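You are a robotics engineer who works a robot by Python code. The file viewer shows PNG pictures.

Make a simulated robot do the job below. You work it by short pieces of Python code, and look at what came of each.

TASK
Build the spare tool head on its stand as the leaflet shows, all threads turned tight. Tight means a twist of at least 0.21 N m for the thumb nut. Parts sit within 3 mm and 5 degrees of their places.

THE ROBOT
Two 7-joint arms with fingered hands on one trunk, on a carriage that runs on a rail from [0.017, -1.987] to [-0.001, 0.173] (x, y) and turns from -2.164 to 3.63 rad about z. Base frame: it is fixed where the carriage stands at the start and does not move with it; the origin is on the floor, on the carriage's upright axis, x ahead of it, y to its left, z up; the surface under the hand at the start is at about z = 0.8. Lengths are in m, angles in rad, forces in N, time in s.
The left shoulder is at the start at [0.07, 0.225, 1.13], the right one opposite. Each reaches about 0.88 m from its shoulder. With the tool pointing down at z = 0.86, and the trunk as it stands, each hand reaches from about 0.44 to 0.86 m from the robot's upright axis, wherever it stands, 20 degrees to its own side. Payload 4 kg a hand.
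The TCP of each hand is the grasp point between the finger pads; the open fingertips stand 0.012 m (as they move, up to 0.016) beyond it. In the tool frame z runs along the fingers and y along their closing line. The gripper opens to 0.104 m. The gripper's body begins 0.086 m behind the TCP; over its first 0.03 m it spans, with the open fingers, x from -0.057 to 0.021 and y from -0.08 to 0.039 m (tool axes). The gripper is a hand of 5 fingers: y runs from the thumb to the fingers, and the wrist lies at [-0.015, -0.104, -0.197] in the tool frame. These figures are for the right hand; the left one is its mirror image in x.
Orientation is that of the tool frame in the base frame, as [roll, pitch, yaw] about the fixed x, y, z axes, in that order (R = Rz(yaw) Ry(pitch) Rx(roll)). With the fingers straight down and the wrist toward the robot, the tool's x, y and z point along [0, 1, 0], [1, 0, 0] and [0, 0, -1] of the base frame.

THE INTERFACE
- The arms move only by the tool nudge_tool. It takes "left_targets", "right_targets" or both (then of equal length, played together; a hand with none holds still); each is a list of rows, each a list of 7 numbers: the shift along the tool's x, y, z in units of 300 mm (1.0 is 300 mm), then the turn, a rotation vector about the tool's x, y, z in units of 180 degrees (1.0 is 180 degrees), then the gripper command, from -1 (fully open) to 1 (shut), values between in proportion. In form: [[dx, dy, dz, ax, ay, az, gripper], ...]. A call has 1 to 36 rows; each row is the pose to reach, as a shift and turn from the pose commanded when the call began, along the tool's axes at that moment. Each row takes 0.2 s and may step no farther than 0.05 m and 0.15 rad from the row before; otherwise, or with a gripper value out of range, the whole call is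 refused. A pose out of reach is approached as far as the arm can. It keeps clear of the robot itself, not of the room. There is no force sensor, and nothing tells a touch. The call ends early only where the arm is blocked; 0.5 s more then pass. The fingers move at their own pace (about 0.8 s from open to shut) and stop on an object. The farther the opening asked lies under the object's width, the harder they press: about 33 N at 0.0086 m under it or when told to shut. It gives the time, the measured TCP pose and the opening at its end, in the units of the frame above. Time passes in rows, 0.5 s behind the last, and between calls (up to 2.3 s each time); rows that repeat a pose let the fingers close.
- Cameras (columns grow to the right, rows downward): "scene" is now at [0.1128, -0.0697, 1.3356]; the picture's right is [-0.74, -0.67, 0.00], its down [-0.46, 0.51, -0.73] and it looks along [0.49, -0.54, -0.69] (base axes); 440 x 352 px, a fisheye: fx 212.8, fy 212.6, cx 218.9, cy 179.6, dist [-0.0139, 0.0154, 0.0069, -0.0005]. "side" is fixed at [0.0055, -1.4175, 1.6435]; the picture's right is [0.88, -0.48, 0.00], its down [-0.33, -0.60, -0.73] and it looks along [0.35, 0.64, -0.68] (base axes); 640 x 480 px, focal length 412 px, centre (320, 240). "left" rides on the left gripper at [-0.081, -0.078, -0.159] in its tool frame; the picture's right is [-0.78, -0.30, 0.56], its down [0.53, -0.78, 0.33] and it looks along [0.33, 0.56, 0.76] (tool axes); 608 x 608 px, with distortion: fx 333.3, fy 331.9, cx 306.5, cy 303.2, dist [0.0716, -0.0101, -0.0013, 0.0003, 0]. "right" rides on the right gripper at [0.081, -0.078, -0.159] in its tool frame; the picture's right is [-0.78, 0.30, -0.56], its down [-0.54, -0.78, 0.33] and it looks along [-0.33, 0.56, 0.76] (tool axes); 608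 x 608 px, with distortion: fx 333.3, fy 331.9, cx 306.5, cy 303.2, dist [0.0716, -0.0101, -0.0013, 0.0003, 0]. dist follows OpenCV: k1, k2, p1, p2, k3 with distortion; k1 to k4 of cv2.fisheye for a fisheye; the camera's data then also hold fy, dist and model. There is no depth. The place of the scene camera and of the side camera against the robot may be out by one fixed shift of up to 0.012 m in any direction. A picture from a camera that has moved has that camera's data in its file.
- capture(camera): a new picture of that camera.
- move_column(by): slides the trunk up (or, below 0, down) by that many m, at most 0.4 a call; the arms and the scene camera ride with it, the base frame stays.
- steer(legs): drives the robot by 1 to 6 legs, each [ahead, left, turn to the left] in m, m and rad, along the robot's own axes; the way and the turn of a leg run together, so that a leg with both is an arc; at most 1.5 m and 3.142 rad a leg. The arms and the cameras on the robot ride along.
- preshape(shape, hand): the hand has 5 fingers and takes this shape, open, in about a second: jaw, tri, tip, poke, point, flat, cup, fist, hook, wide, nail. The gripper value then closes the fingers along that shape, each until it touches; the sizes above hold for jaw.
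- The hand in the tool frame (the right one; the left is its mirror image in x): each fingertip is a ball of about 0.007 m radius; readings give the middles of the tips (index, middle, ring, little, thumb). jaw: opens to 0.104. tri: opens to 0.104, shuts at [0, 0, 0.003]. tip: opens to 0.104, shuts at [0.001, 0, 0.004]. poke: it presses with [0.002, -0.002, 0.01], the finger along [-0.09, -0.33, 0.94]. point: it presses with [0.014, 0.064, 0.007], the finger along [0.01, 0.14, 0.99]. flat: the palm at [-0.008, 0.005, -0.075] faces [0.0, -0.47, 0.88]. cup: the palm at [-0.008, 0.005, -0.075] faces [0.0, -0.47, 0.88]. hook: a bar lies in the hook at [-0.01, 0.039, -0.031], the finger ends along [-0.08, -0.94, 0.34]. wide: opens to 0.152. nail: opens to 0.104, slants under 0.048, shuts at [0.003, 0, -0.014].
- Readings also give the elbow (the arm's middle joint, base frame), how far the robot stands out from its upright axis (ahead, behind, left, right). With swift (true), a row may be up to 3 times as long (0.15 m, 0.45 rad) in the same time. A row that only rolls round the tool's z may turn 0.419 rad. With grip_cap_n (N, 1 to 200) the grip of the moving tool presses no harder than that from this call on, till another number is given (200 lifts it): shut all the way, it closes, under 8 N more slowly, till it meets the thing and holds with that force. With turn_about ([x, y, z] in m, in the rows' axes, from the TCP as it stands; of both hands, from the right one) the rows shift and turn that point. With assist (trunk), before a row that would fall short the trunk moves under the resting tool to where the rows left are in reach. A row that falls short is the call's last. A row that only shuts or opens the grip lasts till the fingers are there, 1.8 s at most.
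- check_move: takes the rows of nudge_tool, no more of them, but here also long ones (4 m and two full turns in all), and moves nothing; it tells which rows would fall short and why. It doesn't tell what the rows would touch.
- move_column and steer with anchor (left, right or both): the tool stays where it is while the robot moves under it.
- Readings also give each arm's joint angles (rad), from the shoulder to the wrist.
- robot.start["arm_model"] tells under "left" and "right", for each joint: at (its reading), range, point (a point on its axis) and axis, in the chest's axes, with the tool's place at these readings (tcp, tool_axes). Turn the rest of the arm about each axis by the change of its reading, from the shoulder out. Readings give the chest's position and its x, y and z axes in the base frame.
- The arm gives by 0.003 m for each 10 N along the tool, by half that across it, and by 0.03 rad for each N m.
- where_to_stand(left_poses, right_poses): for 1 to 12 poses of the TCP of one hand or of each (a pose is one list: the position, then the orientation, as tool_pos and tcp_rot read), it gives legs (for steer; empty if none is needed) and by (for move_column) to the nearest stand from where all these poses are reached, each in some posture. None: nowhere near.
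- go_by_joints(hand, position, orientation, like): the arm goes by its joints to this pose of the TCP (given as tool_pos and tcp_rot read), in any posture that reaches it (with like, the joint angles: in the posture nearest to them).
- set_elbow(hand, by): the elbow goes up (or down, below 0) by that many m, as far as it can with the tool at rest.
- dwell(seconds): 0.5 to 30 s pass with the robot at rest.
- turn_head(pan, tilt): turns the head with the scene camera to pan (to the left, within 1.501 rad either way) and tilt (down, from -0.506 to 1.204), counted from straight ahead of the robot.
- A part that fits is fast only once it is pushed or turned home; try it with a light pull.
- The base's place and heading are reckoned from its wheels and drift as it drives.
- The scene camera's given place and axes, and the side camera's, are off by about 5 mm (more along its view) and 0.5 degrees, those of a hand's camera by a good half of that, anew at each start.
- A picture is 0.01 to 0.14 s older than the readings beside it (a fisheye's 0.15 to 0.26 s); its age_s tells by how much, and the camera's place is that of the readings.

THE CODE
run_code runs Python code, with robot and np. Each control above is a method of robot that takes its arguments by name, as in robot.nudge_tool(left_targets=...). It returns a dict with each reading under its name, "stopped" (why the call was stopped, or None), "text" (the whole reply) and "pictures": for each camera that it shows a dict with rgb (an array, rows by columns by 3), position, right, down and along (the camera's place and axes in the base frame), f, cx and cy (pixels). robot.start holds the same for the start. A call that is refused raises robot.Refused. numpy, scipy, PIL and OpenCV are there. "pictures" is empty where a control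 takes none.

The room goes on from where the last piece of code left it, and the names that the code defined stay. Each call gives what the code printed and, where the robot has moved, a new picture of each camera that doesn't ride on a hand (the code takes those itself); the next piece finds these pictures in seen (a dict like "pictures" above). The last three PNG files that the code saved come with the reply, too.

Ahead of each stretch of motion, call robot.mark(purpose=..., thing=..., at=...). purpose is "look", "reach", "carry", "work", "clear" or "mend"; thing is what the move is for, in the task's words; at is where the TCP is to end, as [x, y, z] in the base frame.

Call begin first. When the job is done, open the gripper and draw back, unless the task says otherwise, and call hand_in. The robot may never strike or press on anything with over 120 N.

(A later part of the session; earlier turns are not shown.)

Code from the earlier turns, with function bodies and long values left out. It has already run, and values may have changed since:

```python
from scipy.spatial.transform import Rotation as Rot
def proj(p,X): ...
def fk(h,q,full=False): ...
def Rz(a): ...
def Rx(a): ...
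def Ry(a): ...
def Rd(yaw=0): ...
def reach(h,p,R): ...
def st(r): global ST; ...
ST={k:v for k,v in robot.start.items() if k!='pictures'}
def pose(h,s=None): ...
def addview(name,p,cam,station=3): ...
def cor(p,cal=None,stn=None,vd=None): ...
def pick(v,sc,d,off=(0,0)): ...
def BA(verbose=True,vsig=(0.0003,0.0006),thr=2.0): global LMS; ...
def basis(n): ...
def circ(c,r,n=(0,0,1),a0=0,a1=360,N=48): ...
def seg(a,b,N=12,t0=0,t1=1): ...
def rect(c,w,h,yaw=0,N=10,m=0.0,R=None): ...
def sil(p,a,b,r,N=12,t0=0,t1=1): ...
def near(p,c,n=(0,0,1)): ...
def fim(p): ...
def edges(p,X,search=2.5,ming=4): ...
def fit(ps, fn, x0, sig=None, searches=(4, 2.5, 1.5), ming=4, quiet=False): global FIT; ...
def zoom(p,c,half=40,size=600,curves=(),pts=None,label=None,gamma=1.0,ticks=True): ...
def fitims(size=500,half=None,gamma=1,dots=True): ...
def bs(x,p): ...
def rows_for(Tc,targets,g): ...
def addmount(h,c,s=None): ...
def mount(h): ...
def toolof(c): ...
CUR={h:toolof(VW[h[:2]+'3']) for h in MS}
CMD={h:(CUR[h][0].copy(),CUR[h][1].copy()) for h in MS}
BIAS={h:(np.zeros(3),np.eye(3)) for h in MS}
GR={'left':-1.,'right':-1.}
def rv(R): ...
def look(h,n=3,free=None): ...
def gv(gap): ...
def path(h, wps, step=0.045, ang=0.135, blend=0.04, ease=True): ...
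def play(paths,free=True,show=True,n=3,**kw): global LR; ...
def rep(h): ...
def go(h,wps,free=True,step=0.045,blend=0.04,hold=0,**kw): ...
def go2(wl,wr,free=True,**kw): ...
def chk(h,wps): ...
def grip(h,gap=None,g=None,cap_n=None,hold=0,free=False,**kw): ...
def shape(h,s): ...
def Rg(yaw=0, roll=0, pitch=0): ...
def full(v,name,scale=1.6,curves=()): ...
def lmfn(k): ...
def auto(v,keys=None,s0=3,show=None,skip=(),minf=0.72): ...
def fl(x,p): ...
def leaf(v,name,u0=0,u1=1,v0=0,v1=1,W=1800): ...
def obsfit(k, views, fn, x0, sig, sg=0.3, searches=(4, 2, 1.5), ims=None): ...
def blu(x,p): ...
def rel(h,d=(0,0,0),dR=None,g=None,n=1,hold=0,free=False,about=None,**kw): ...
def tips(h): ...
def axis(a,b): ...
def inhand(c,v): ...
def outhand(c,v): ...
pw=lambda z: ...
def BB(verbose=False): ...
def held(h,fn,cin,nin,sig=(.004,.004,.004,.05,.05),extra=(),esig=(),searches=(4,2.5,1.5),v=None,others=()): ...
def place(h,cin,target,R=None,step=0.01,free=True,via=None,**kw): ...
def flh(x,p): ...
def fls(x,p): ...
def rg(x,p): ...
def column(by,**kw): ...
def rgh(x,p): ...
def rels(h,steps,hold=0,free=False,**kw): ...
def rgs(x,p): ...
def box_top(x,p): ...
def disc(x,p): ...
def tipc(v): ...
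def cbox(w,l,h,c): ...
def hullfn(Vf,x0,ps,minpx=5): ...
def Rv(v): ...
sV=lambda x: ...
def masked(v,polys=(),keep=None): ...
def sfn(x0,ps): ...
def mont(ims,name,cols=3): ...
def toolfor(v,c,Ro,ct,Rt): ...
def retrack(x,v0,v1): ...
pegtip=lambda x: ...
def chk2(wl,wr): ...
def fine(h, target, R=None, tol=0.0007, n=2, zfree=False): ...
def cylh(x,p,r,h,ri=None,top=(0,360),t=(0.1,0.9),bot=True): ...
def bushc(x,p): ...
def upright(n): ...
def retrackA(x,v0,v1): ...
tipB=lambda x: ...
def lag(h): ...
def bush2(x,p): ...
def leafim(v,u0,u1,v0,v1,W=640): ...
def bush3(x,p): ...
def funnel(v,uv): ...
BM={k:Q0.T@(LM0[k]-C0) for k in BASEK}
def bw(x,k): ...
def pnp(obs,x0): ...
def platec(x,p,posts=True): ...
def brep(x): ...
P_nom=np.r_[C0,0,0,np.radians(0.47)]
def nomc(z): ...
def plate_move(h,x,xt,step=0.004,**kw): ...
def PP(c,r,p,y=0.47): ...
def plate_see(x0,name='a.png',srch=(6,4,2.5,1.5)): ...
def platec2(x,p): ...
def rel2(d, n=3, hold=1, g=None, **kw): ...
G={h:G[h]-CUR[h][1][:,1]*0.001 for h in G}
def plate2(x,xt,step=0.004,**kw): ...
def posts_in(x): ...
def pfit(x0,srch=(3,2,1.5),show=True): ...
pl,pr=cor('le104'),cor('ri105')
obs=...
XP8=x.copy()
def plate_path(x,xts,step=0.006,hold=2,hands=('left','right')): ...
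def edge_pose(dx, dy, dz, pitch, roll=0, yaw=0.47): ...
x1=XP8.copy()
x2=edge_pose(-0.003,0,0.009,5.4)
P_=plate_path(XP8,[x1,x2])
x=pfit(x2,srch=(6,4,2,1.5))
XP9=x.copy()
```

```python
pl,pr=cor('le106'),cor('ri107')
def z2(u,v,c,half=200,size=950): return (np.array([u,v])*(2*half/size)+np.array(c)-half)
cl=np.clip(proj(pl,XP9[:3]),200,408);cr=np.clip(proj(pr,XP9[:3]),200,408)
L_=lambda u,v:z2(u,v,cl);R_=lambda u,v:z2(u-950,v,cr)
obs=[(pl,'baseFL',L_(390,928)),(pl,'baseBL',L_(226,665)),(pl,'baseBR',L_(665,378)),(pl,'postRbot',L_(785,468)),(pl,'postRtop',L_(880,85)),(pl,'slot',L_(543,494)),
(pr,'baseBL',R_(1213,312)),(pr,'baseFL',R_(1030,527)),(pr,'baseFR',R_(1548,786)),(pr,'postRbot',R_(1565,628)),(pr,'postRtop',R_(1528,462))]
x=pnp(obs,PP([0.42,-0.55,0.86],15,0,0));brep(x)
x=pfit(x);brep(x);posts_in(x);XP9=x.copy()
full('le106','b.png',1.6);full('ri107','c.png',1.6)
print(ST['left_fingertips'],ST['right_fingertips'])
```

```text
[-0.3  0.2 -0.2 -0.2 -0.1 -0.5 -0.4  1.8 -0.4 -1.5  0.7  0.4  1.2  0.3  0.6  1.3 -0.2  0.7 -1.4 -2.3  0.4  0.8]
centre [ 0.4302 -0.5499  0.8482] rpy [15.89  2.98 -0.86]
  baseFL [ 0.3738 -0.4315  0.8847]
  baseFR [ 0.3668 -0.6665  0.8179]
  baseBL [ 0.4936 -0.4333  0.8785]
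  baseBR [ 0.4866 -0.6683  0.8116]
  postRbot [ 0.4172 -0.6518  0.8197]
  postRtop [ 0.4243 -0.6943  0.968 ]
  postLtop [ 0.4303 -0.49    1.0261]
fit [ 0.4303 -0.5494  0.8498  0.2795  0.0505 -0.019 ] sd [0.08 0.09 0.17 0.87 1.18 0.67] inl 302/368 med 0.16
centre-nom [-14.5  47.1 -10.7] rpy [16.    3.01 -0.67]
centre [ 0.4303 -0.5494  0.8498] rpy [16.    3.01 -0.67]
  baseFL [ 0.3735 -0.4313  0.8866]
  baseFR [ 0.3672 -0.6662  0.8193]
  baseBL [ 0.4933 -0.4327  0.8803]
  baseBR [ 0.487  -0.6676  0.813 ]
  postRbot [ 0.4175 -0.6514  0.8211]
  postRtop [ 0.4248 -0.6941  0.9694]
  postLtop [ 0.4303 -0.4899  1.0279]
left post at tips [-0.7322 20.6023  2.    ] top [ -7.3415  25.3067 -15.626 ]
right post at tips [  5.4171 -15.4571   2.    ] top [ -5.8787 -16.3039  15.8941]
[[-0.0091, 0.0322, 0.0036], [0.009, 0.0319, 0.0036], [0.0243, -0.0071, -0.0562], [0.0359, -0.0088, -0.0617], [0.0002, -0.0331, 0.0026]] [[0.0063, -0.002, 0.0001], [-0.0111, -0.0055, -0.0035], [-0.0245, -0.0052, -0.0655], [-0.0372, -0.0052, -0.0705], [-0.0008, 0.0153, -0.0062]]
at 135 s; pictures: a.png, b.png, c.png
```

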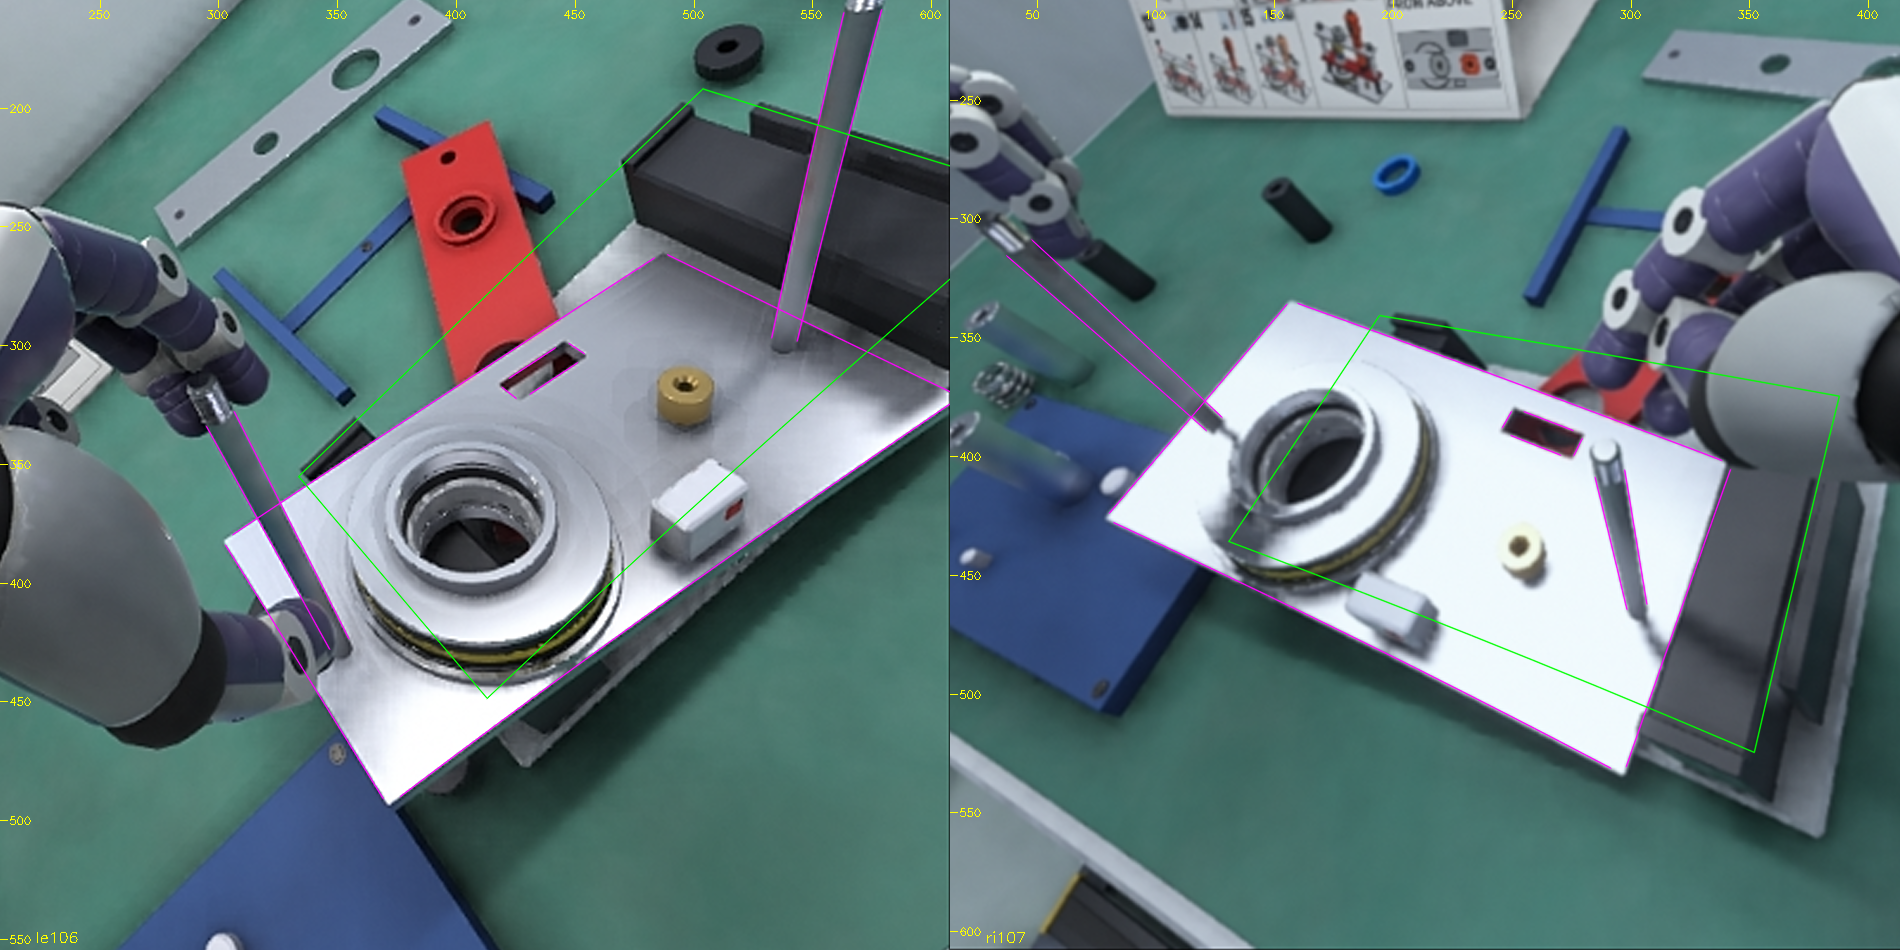

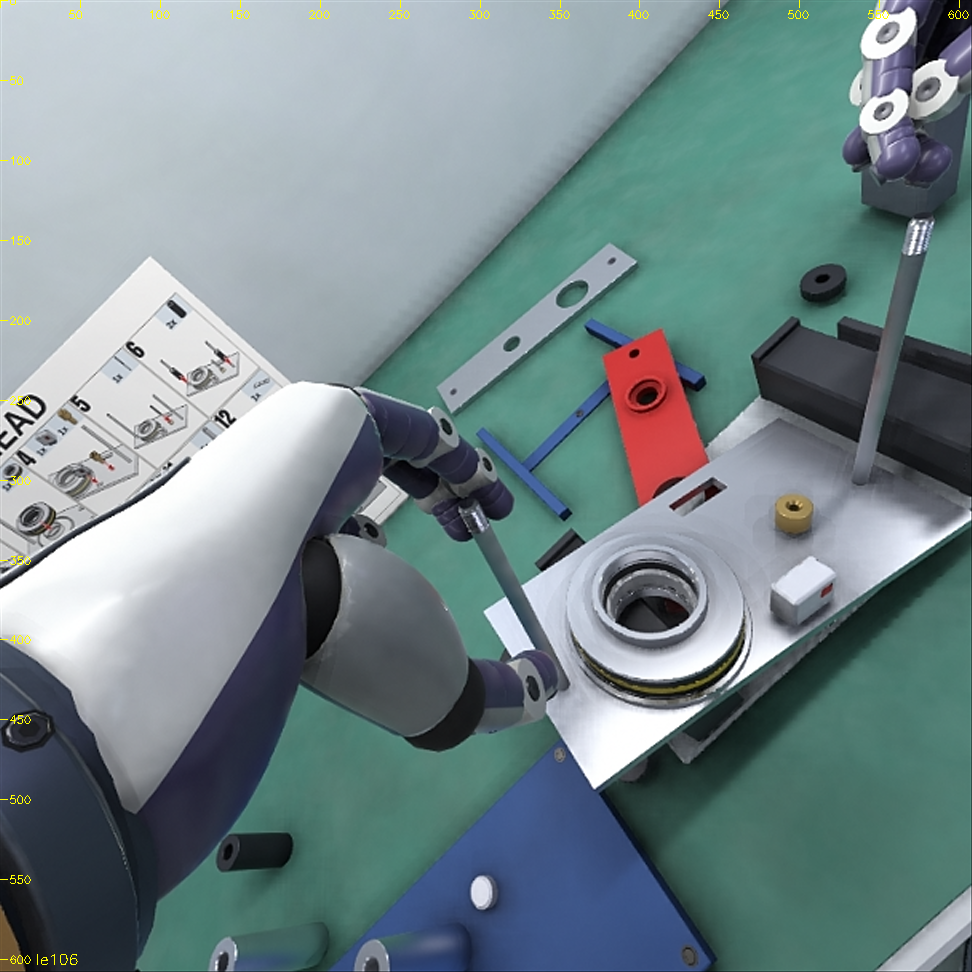

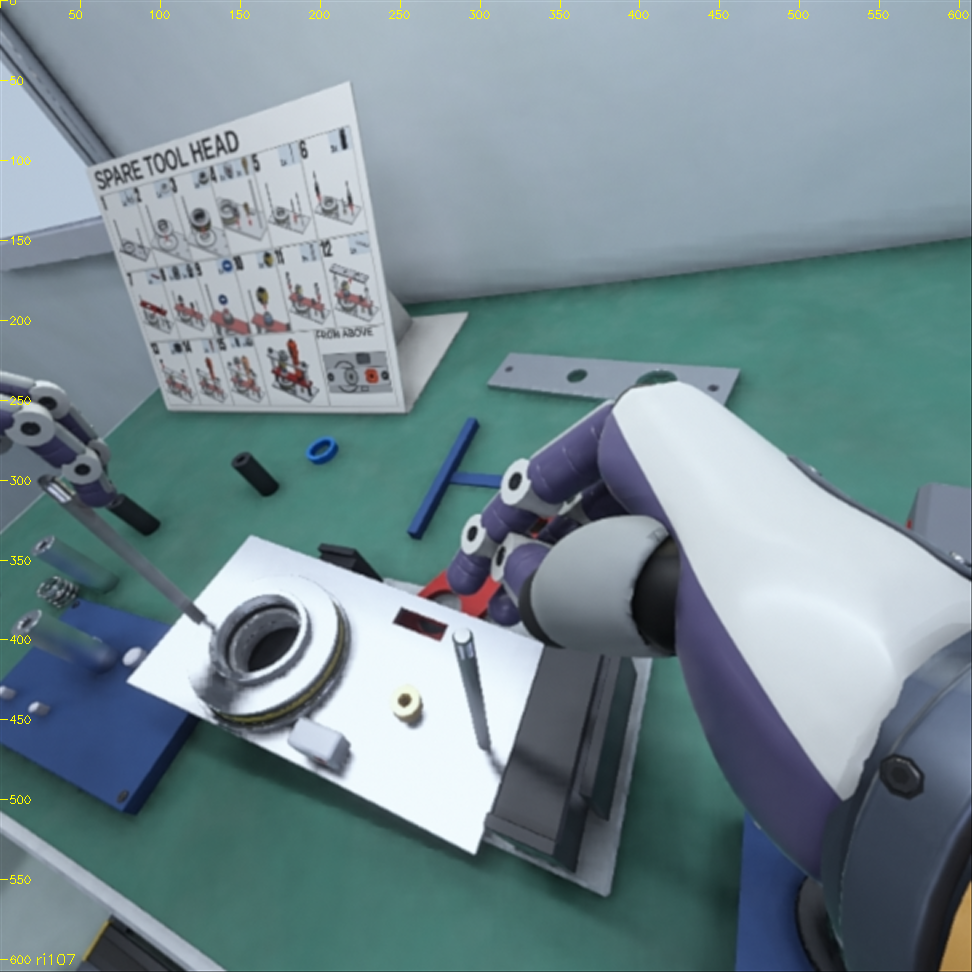

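```python
def postgrip(x,h,hgt,roll,deep=0.008,yaw=0):
    R=Rv(x[3:6])@Rg(yaw,roll);s='L' if h=='left' else 'R'
    q=bw(x,BM['post%sbot'%s]+[0,0,hgt]);return q-R@np.array([0,0,-deep]),R
gl=postgrip(XP9,'left',0.118,-60);gr=postgrip(XP9,'right',0.125,54)
print(gl[0],gr[0])
for h,g in(('left',gl),('right',gr)):
    w=np.array([-0.015 if h=='right' else 0.015,-0.104,-0.197]);print(h,'wrist',g[0]+g[1]@w)
pl0,Rl0=CUR['left'];pr0,Rr0=CUR['right']
wl=[(pl0+Rl0@[0,0.016,0],Rl0,gv(0.05),0.012),(gl[0],gl[1],gv(0.04),0.012)]
wr=[(pr0+Rr0@[0,-0.004,-0.010],Rr0,1.0,0.012),(pr0+Rr0@[0,-0.016,-0.013],Rr0,gv(0.05),0.004),(gr[0],gr[1],gv(0.04),0.012)]
chk2([w[:2] for w in wl],[w[:2] for w in wr])
for h,w,s in(('left',wl,'L'),('right',wr,'R')):
    v=path(h,w,blend=0.005);a,b=bw(XP9,'post%sbot'%s),bw(XP9,'post%stop'%s)
    for p,R,g in v:
        p=p+BIAS[h][0];R=BIAS[h][1]@R;A=R.T@(a-p);B=R.T@(b-p);t=min(1,(0.002-A[2])/(B[2]-A[2]));print(h,np.round((A+t*(B-A))*1000),np.round(B*1000),round((1-g)*52))
print(BIAS)
```

```text
[ 0.4282 -0.4854  0.9871] [ 0.4234 -0.6784  0.9383]
left wrist [ 0.333  -0.3367  1.1236]
right wrist [ 0.3201 -0.8675  0.997 ]
every row is in reach
left [-1. 14.  2.] [ -8.  19. -16.] 50
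left [-0.  5.  2.] [ -8.  10. -17.] 50
left [1. 3. 2.] [-11.   8. -20.] 48
left [3. 2. 2.] [-15.   7. -22.] 46
left [6. 1. 2.] [-19.   6. -24.] 44
left [9. 0. 2.] [-24.   4. -26.] 43
left [14. -0.  2.] [-29.   1. -26.] 41
left [17. -0.  2.] [-32.   0. -26.] 40
right [ -6. -14.  22.] [ -6. -14.  22.] 0
right [-6. -9. 26.] [-6. -9. 26.] 11
right [-6. -6. 28.] [-6. -6. 28.] 27
right [-6. -2. 28.] [-6. -2. 28.] 47
right [-3. -0. 18.] [-3. -0. 18.] 48
right [ 1. -0.  8.] [ 1. -0.  8.] 46
right [ 2. -0.  2.] [ 7.  0. -2.] 45
right [-4. -0.  2.] [ 13.   0. -12.] 43
right [-10.  -0.   2.] [ 20.   0. -21.] 41
right [-14.  -0.   2.] [ 24.  -0. -25.] 40
{'left': (array([0.0012, 0.0025, 0.0015]), array([[1., 0., 0.],
       [0., 1., 0.],
       [0., 0., 1.]])), 'right': (array([0.0002, 0.    , 0.    ]), array([[1., 0., 0.],
       [0., 1., 0.],
       [0., 0., 1.]]))}
at 135 s; pictures: scene, side
```

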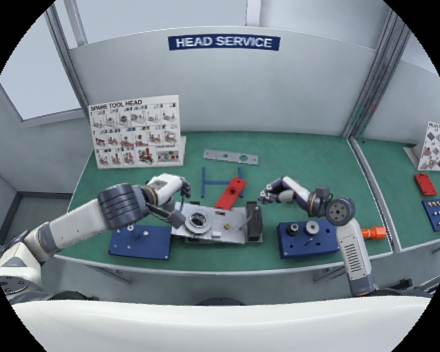

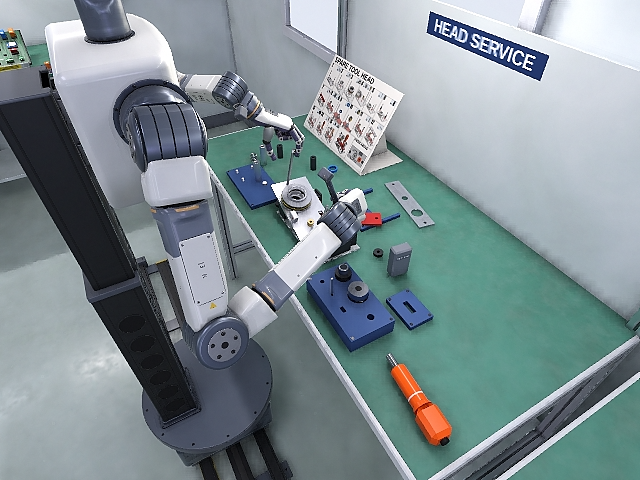

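```python
vl=path('left',wl,blend=0.005);vr=path('right',wr,blend=0.005);vr=vr[:4]+[vr[3]]+vr[4:]
robot.mark(purpose='mend',thing='base plate',at=[float(v) for v in gr[0]])
play({'left':vl+[vl[-1]]*4,'right':vr+[vr[-1]]},free=True)
x=pfit(XP9,srch=(4,2,1.5));brep(x);posts_in(x);XP10=x.copy();print(ST['right_elbow'],ST['left_fingertips'],ST['right_fingertips'])
```

```text
left le108 t 138.8 p [ 0.4272 -0.4857  0.9885] rot [-43.96   2.9   -0.59] meas-cmd [0.2 2.3 2.9] [ 0.04 -0.11  0.08] gap 0.0398 chest z 1.3149
right ri109 t 138.8 p [ 0.4236 -0.6785  0.9379] rot [69.88  3.03 -0.65] meas-cmd [ 0.4 -0.1 -0.5] [-0.12  0.02  0.03] gap 0.0406 chest z 1.3149
fit [ 0.4312 -0.5497  0.8497  0.277   0.0346 -0.0209] sd [0.18 0.31 0.41 2.56 2.36 1.79] inl 32/368 med 0.31
centre-nom [-13.6  46.8 -10.8] rpy [15.86  2.12 -0.91]
centre [ 0.4312 -0.5497  0.8497] rpy [15.86  2.12 -0.91]
  baseFL [ 0.3743 -0.4313  0.8853]
  baseFR [ 0.3681 -0.6663  0.8186]
  baseBL [ 0.4942 -0.4332  0.8809]
  baseBR [ 0.488  -0.6682  0.8141]
  postRbot [ 0.4185 -0.6517  0.8211]
  postRtop [ 0.4233 -0.694   0.9696]
  postLtop [ 0.4287 -0.4897  1.0276]
left post at tips [16.9809  0.419   2.    ] top [-30.0915  -0.3788 -25.3671]
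right post at tips [-13.3561  -0.9504   2.    ] top [ 24.4026  -1.7194 -25.4223]
[0.0037, -0.9234, 0.9996] [[-0.008, 0.0267, 0.0044], [0.0098, 0.0269, 0.0042], [0.0249, -0.0075, -0.0544], [0.0359, -0.0088, -0.0617], [0.0, -0.0276, 0.003]] [[0.0088, 0.0265, 0.0039], [-0.0087, 0.0272, 0.004], [-0.025, -0.0072, -0.0559], [-0.0365, -0.008, -0.0613], [0.0012, -0.0292, 0.003]]
at 139 s; pictures: scene, side, a.png
```

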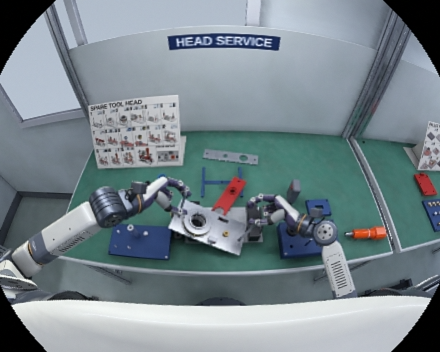

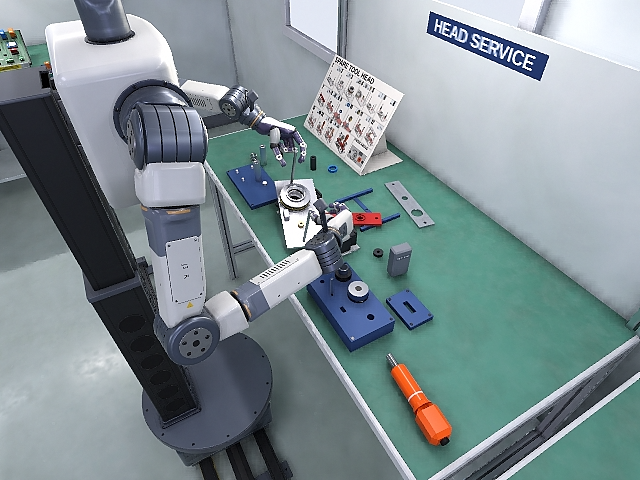

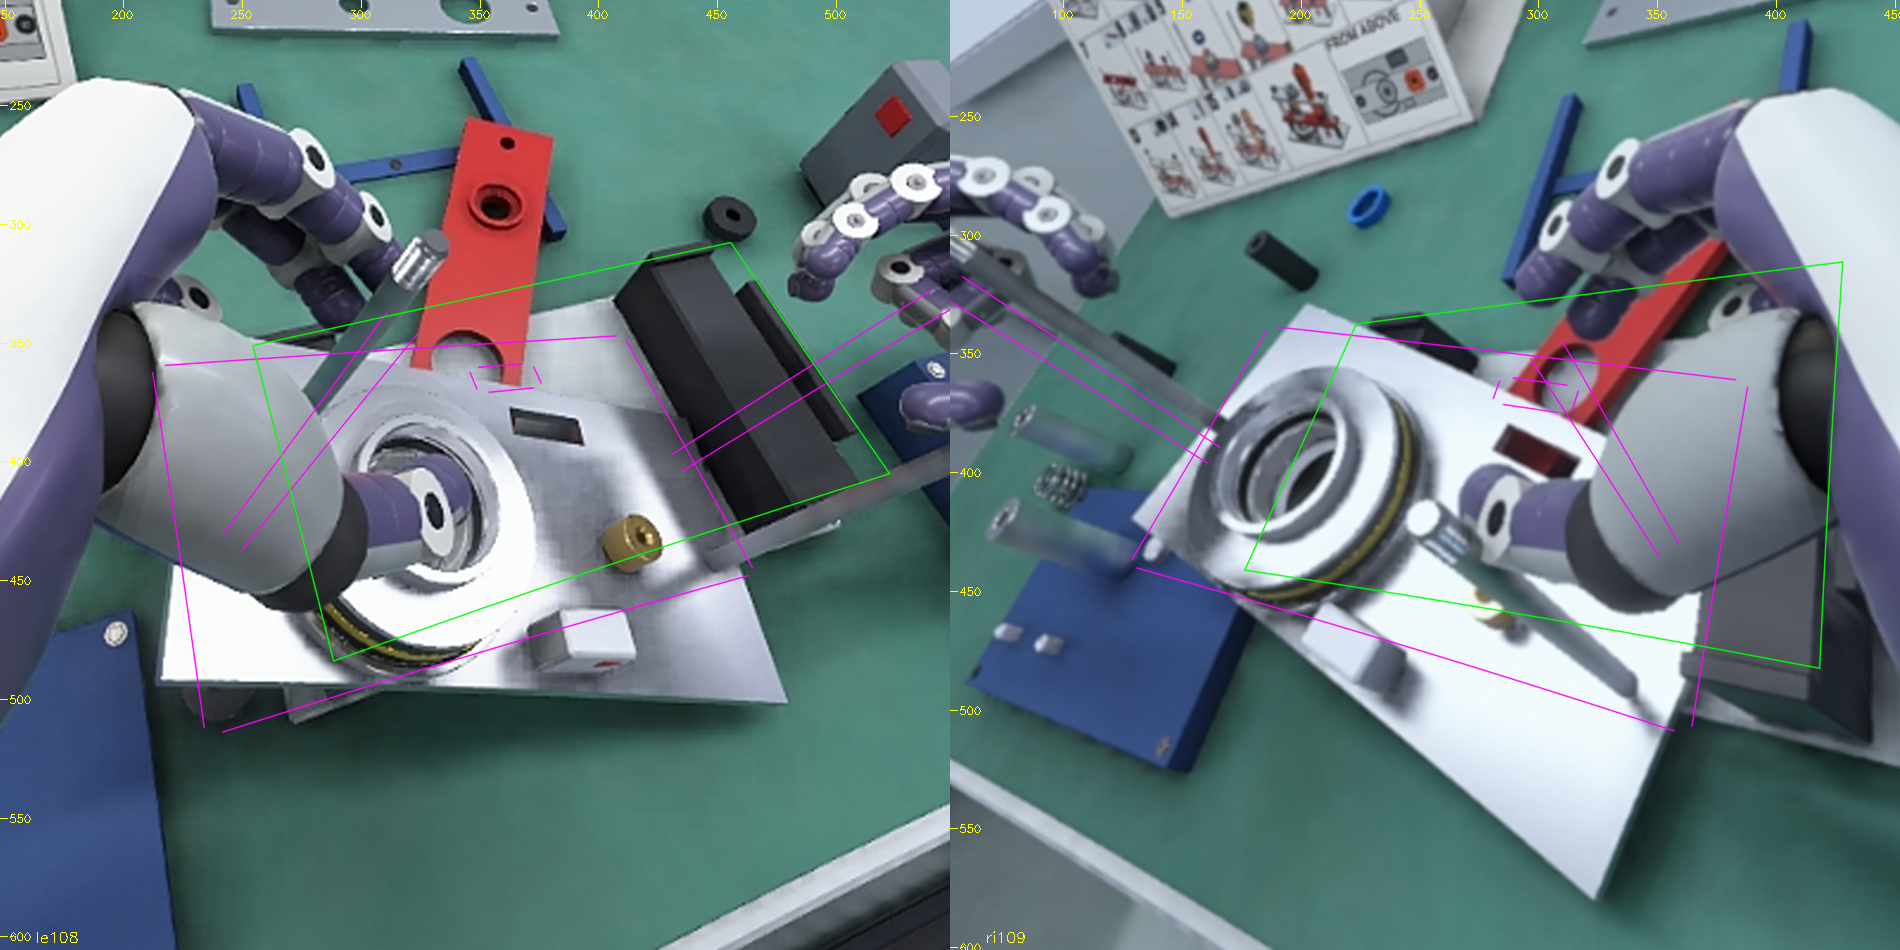

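```python
pl,pr=cor('le108'),cor('ri109')
cl=np.clip(proj(pl,XP10[:3]),200,408);cr=np.clip(proj(pr,XP10[:3]),200,408)
obs=[(pl,'baseFL',L_(158,680)),(pl,'baseFR',L_(787,702)),(pl,'baseBR',L_(690,418)),(pl,'postRbot',L_(712,558)),(pl,'postLtop',L_(432,240)),(pl,'slot',L_(547,426)),
(pr,'baseBL',R_(1309,304)),(pr,'baseFL',R_(1133,518)),(pr,'baseFR',R_(1596,898)),(pr,'postRbot',R_(1630,688)),(pr,'postRtop',R_(1422,518)),(pr,'slot',R_(1536,453))]
x=pnp(obs,PP([0.41,-0.55,0.85],15,0,-15));brep(x)
x=pfit(x);brep(x);posts_in(x);XP10=x.copy()
full('le108','b.png',1.6);full('ri109','c.png',1.6)
```

```text
[ 0.9 -1.   0.6 -0.1 -1.1 -0.5 -0.6  1.8 -0.   0.6  0.  -0.2 -0.4 -0.3  0.1  0.3 -0.1  1.1 -0.6 -1.7 -0.  -0.3  0.2  0.4]
centre [ 0.416  -0.5502  0.851 ] rpy [ 15.38   5.11 -15.28]
  baseFL [ 0.3922 -0.4216  0.8886]
  baseFR [ 0.3245 -0.6474  0.8241]
  baseBL [ 0.5075 -0.4531  0.8779]
  baseBR [ 0.4398 -0.6789  0.8134]
  postRbot [ 0.377  -0.6457  0.8239]
  postRtop [ 0.379  -0.6887  0.9722]
  postLtop [ 0.4378 -0.4925  1.0283]
fit [ 0.4158 -0.5499  0.8513  0.2838  0.0542 -0.2767] sd [0.07 0.1  0.12 1.05 0.89 0.6 ] inl 261/368 med 0.20
centre-nom [-29.   46.6  -9.1] rpy [ 15.67   5.25 -15.24]
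centre [ 0.4158 -0.5499  0.8513] rpy [ 15.67   5.25 -15.24]
  baseFL [ 0.392  -0.4215  0.8897]
  baseFR [ 0.3243 -0.6469  0.824 ]
  baseBL [ 0.5073 -0.4529  0.8787]
  baseBR [ 0.4396 -0.6783  0.813 ]
  postRbot [ 0.3767 -0.6453  0.8237]
  postRtop [ 0.3789 -0.6891  0.9718]
  postLtop [ 0.4377 -0.4932  1.0289]
left post at tips [12.7218 10.269   2.    ] top [-33.7311   8.5754 -24.3514]
right post at tips [ -5.51   -44.9671   2.    ] top [ 25.7935 -46.2741 -21.247 ]
at 139 s; pictures: a.png, b.png, c.png
```

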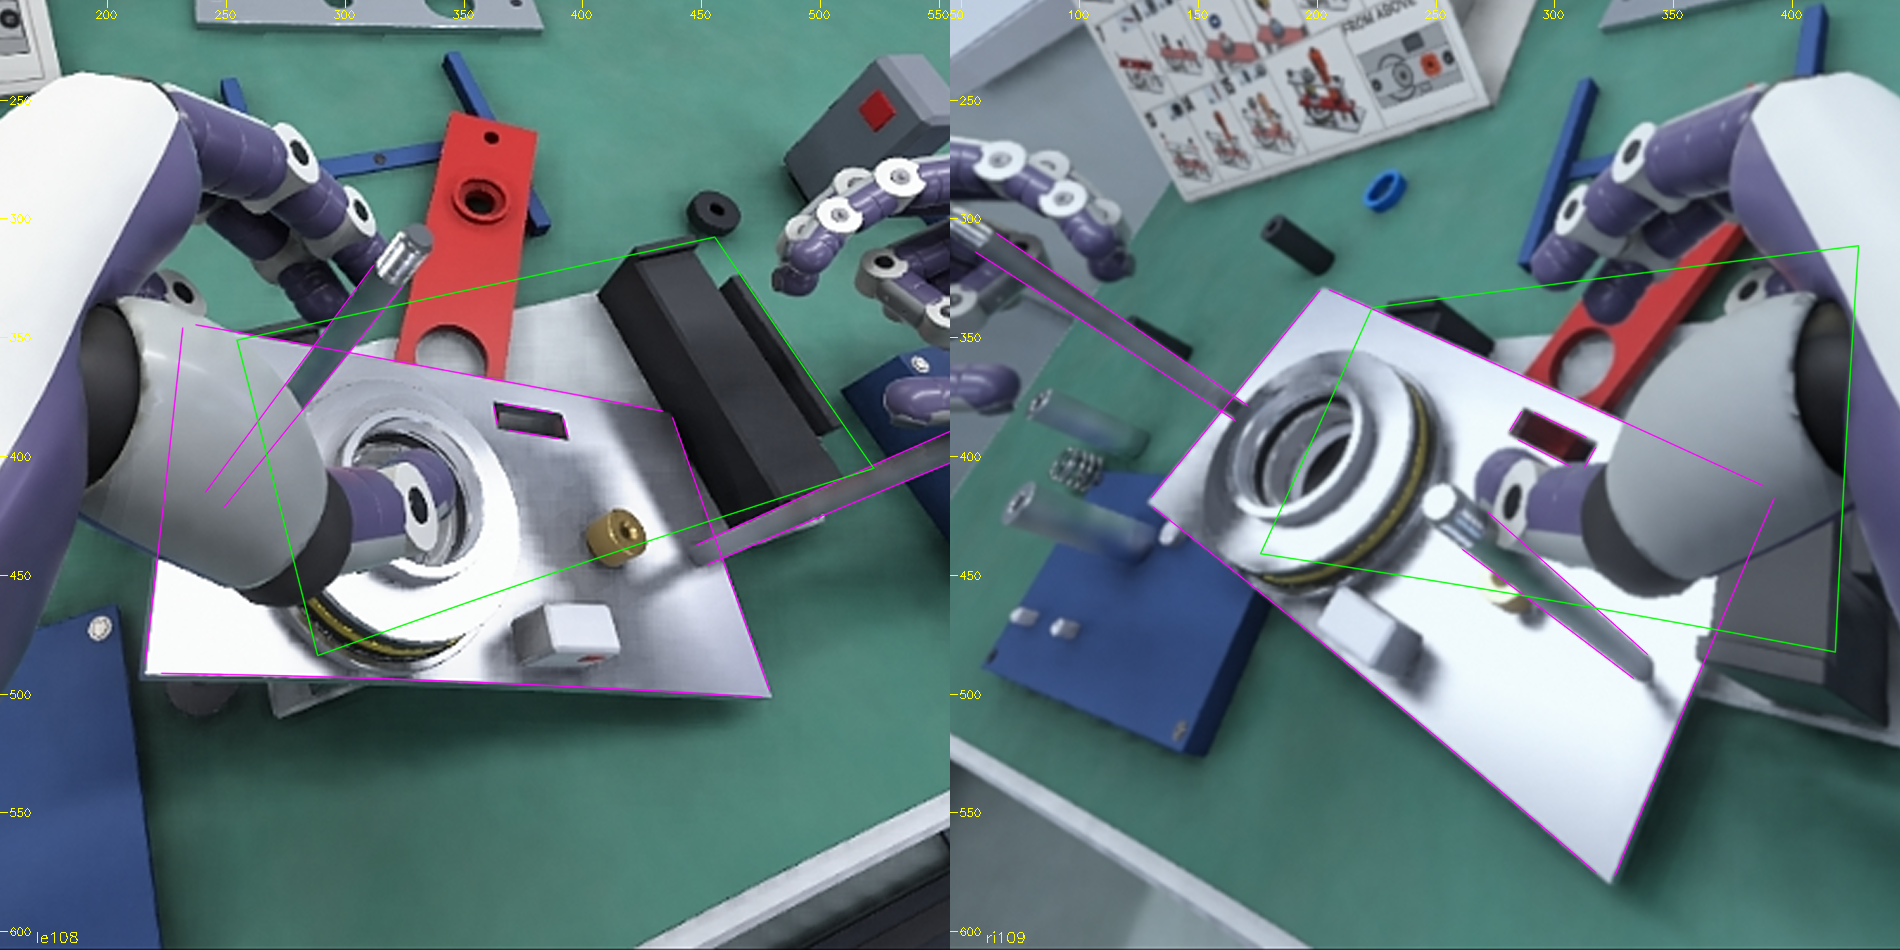

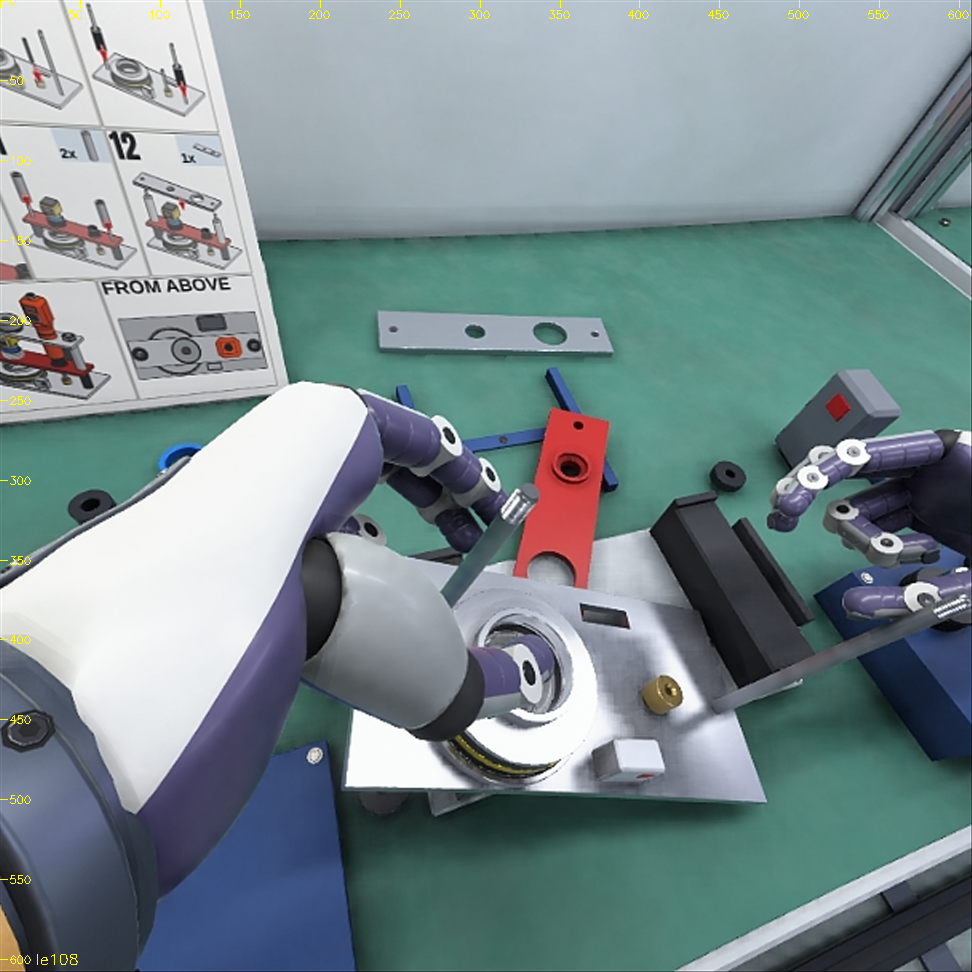

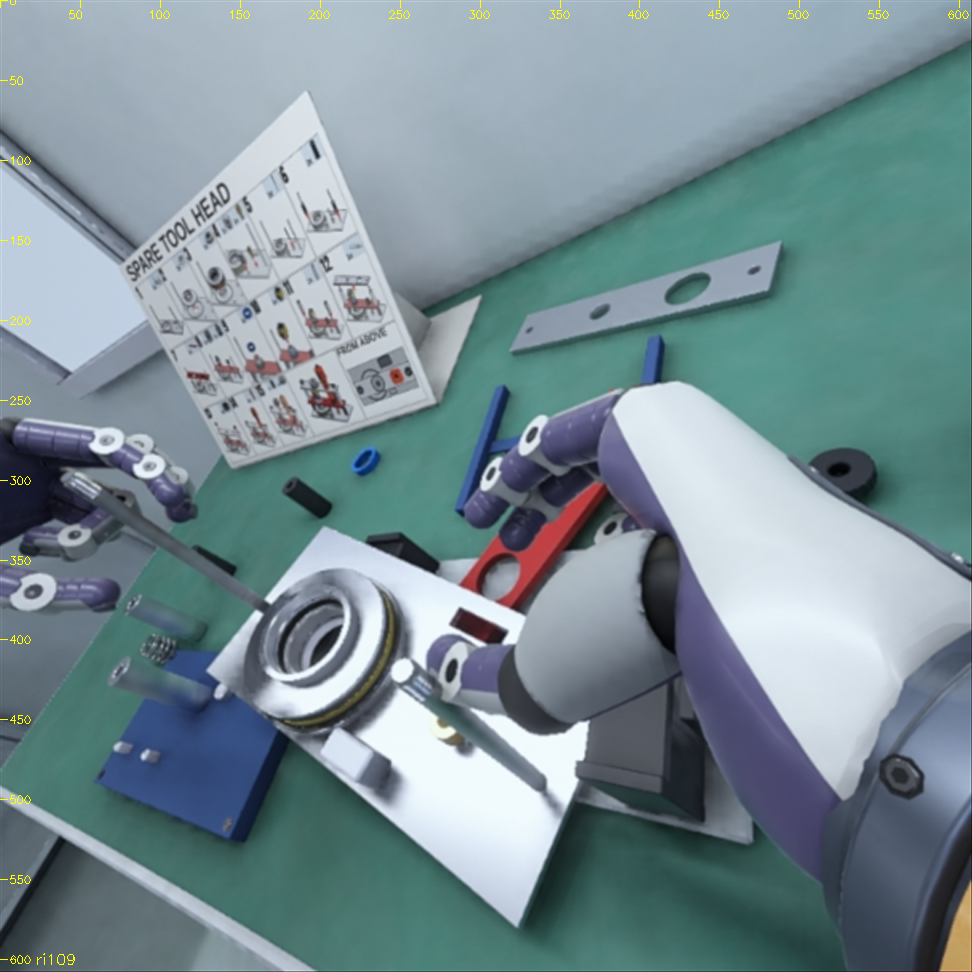

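```python
gl=postgrip(XP10,'left',0.118,-60,yaw=12);gr=postgrip(XP10,'right',0.125,54,yaw=15)
for h,g in(('left',gl),('right',gr)):
    w=np.array([-0.015 if h=='right' else 0.015,-0.104,-0.197]);print(h,g[0],np.round(Rot.from_matrix(g[1]@Rg(0,0).T).as_euler('xyz',degrees=True),1),'wrist',g[0]+g[1]@w)
pr0,Rr0=CUR['right']
wl=[(gl[0],gl[1],None,0.006)]
wr=[(pr0+Rr0@[0.008,0.002,-0.044],Rr0,None,0.015),(gr[0]+gr[1]@[0.008,0,-0.046],gr[1],None,0.02),(gr[0],gr[1],None,0.012)]
chk2([w[:2] for w in wl],[w[:2] for w in wr])
def postpath(x,h,v):
    s='L' if h=='left' else 'R';a,b=bw(x,'post%sbot'%s),bw(x,'post%stop'%s)
    for p,R,g in v:
        p=p+BIAS[h][0];R=BIAS[h][1]@R;A=R.T@(a-p);B=R.T@(b-p);t=min(1,(0.002-A[2])/(B[2]-A[2]));print(h,np.round((A+t*(B-A))*1000),np.round(B*1000),round((1-g)*52))
vl=path('left',wl);vr=path('right',wr,blend=0.006);postpath(XP10,'left',vl);postpath(XP10,'right',vr)
```

```text
left [ 0.4367 -0.4883  0.9882] [-43.6   1.9  -3.7] wrist [ 0.3468 -0.3355  1.1239]
right [ 0.3785 -0.6732  0.9409] [70.5  1.1 -0.8] wrist [ 0.2728 -0.8624  0.9945]
every row is in reach
left [15.  5.  2.] [-33.   4. -25.] 40
left [17.  0.  2.] [-32.   0. -26.] 40
right [  3. -46.   2.] [ 24. -47. -14.] 40
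right [ 20. -47.   2.] [ 22. -47.   1.] 40
right [ 19. -48.  16.] [ 19. -48.  16.] 40
right [ 18. -35.  22.] [ 18. -35.  22.] 40
right [ 17. -15.  21.] [ 17. -15.  21.] 40
right [17. -0. 16.] [17. -0. 16.] 40
right [19. -0.  4.] [19. -0.  4.] 40
right [8. 0. 2.] [21.  0. -8.] 40
right [-7.  0.  2.] [ 23.   0. -19.] 40
right [-14.   0.   2.] [ 24.   0. -25.] 40
at 139 s; pictures: scene, side
```

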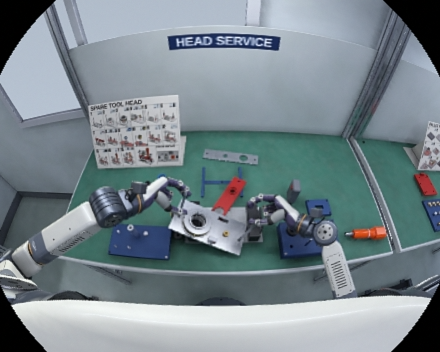

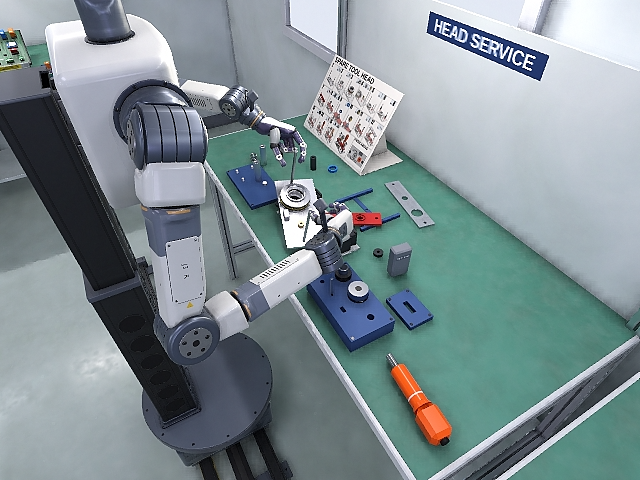

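```python
robot.mark(purpose='mend',thing='base plate',at=[float(v) for v in gr[0]])
play({'left':vl,'right':vr+[vr[-1]]},free=True)
x=pfit(XP10,srch=(4,2,1.5));brep(x);posts_in(x);XP11=x.copy();print(ST['right_elbow'])
```

```text
left le110 t 141.3 p [ 0.4376 -0.489   0.9885] rot [-43.52   1.93  -3.93] meas-cmd [1.1 1.6 3.2] [ 0.13 -0.1  -0.16] gap 0.0398 chest z 1.3149
right ri111 t 141.3 p [ 0.3783 -0.6728  0.9417] rot [70.44  0.94 -0.76] meas-cmd [0.1 0.3 0.4] [-0.14 -0.11  0.07] gap 0.0402 chest z 1.3149
fit [ 0.416  -0.5495  0.8509  0.2667  0.0861 -0.2723] sd [0.07 0.09 0.14 0.94 1.09 0.64] inl 235/368 med 0.17
centre-nom [-28.8  47.   -9.5] rpy [ 14.49   6.88 -14.83]
centre [ 0.416  -0.5495  0.8509] rpy [ 14.49   6.88 -14.83]
  baseFL [ 0.3922 -0.4209  0.8885]
  baseFR [ 0.3246 -0.6477  0.8278]
  baseBL [ 0.5074 -0.4513  0.8741]
  baseBR [ 0.4398 -0.6782  0.8134]
  postRbot [ 0.377  -0.6456  0.8257]
  postRtop [ 0.3844 -0.6875  0.9743]
  postLtop [ 0.4432 -0.4904  1.027 ]
left post at tips [21.6059  2.457   2.    ] top [-27.386    4.4088 -27.3752]
right post at tips [-11.9914   4.1311   2.    ] top [ 25.8511   5.795  -24.778 ]
[-0.0473, -0.9179, 1.0109]
at 141 s; pictures: scene, side, a.png
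```

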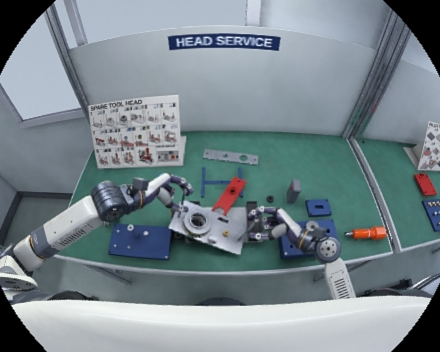

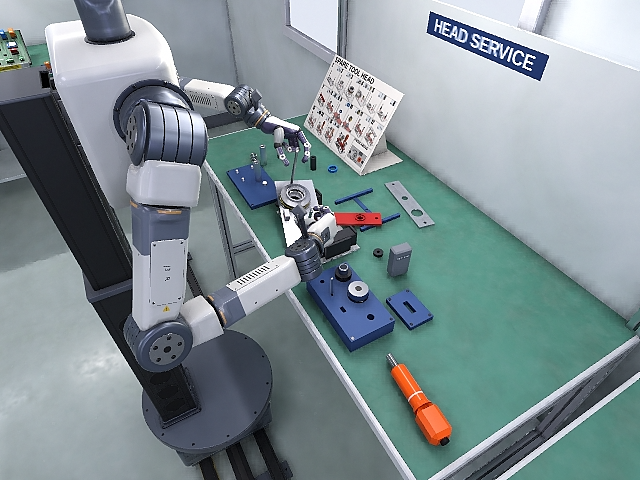

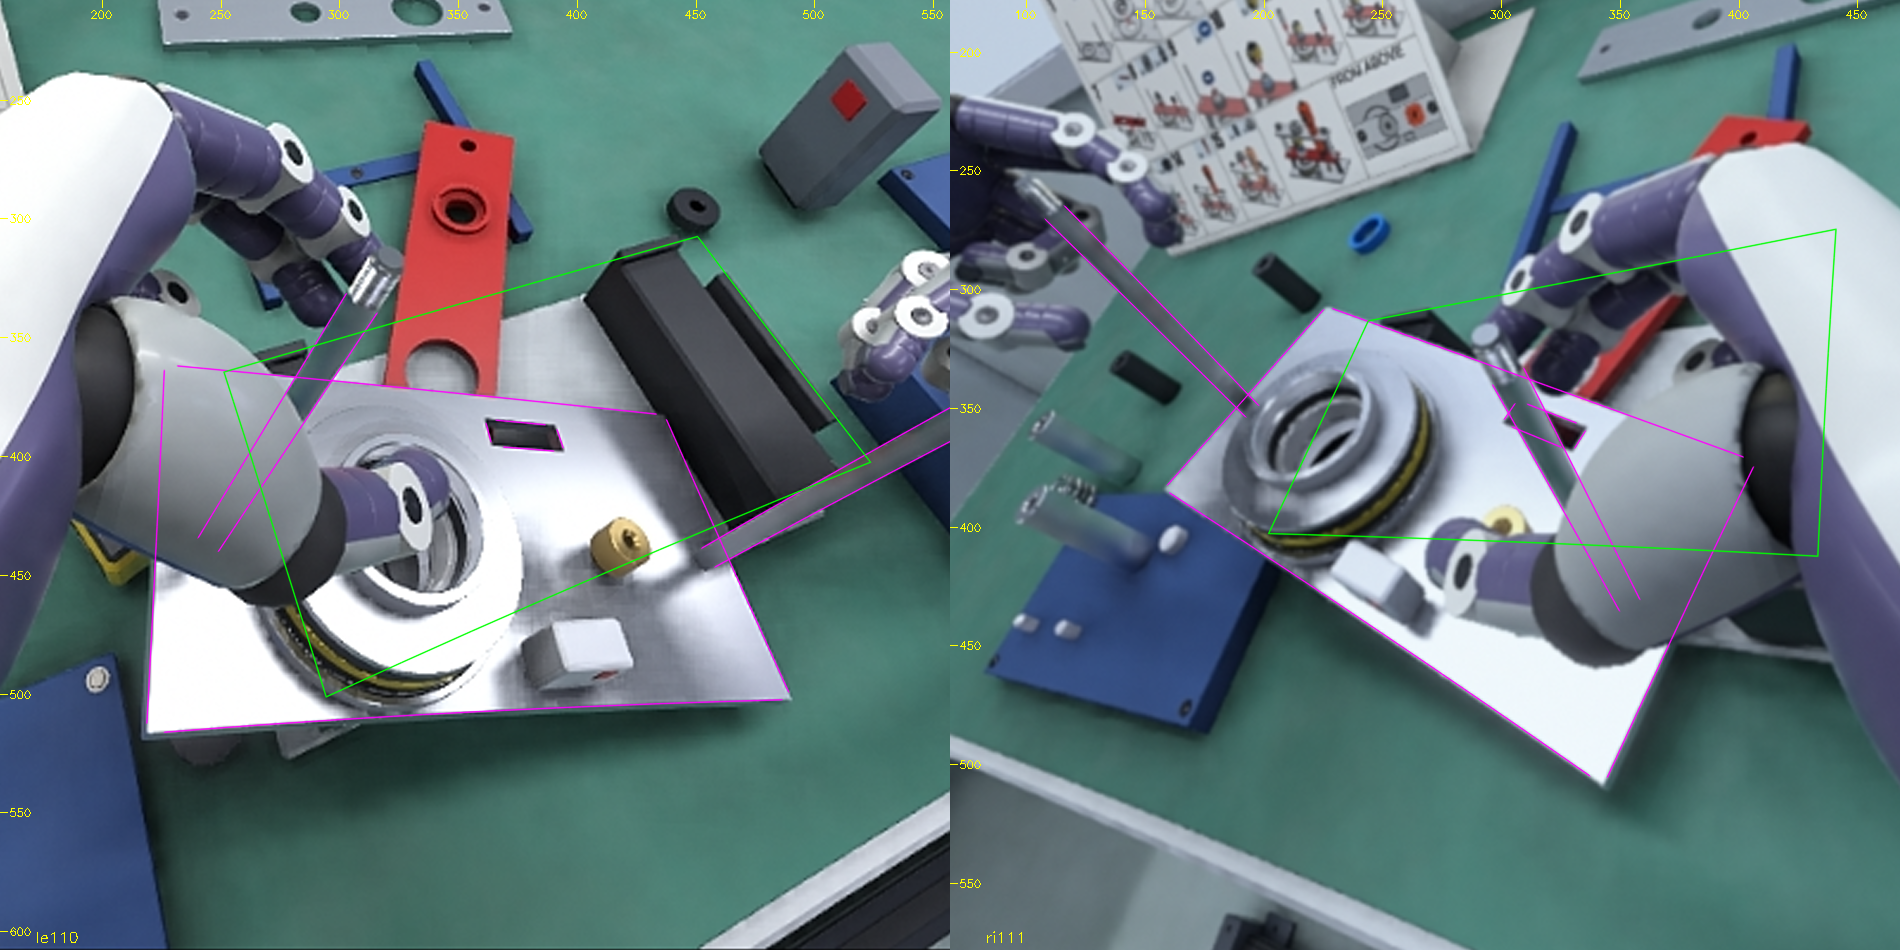

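```python
dl=CUR['left'][1]@np.array([0,0.003,-0.002]);dr=CUR['right'][1]@np.array([0,0.0045,0.0015])
robot.mark(purpose='mend',thing='base plate',at=[float(v) for v in CUR['right'][0]+dr])
P_={}
for h,d in(('left',dl),('right',dr)):
    p,R=CMD[h];P_[h]=[(p+d/2,R,gv(0.028)),(p+d,R,gv(0.016)),(p+d,R,gv(0.016)),(p+d,R,1.0),(p+d,R,1.0)]
play(P_,free=False,grip_cap_n=35)
x=pfit(XP11,srch=(4,2,1.5));brep(x);posts_in(x);XP12=x.copy();print(ST['left_fingertips'],ST['right_fingertips'])
```

```text
left le112 t 144.0 p [ 0.4405 -0.4911  0.9879] rot [-43.72   2.09  -4.01] meas-cmd [ 0.8 -1.8  1.3] [-0.06  0.07 -0.24] gap 0.0 chest z 1.3149
right ri113 t 144.0 p [ 0.3826 -0.6672  0.9426] rot [70.62  0.89 -0.64] meas-cmd [-0.1  4.5  1.9] [ 0.03 -0.17  0.19] gap 0.0001 chest z 1.3149
fit [ 0.4171 -0.5496  0.8512  0.2674  0.0823 -0.2577] sd [0.1  0.09 0.14 1.04 1.45 0.93] inl 171/368 med 0.26
centre-nom [-27.7  46.9  -9.2] rpy [ 14.6    6.57 -14.02]
centre [ 0.4171 -0.5496  0.8512] rpy [ 14.6    6.57 -14.02]
  baseFL [ 0.3913 -0.4212  0.8887]
  baseFR [ 0.3272 -0.649   0.8275]
  baseBL [ 0.507  -0.4501  0.875 ]
  baseBR [ 0.4429 -0.6779  0.8138]
  postRbot [ 0.3796 -0.6461  0.8258]
  postRtop [ 0.3867 -0.6881  0.9743]
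  postLtop [ 0.4425 -0.4901  1.0275]
left post at tips [26.3161 -1.3671  2.    ] top [-26.6005   0.4912 -29.49  ]
right post at tips [-22.6795   1.9632   2.    ] top [ 23.0548   3.8925 -30.1469]
[[-0.0077, 0.0019, 0.0028], [0.0095, 0.0027, 0.0021], [0.0252, -0.0063, -0.0637], [0.0357, -0.007, -0.069], [0.0, -0.0023, -0.0002]] [[0.0088, 0.0014, 0.0023], [-0.0092, 0.003, 0.0033], [-0.0246, -0.0059, -0.0634], [-0.0371, -0.0071, -0.0691], [-0.0003, -0.0011, -0.0011]]
at 144 s; pictures: scene, side, a.png
```

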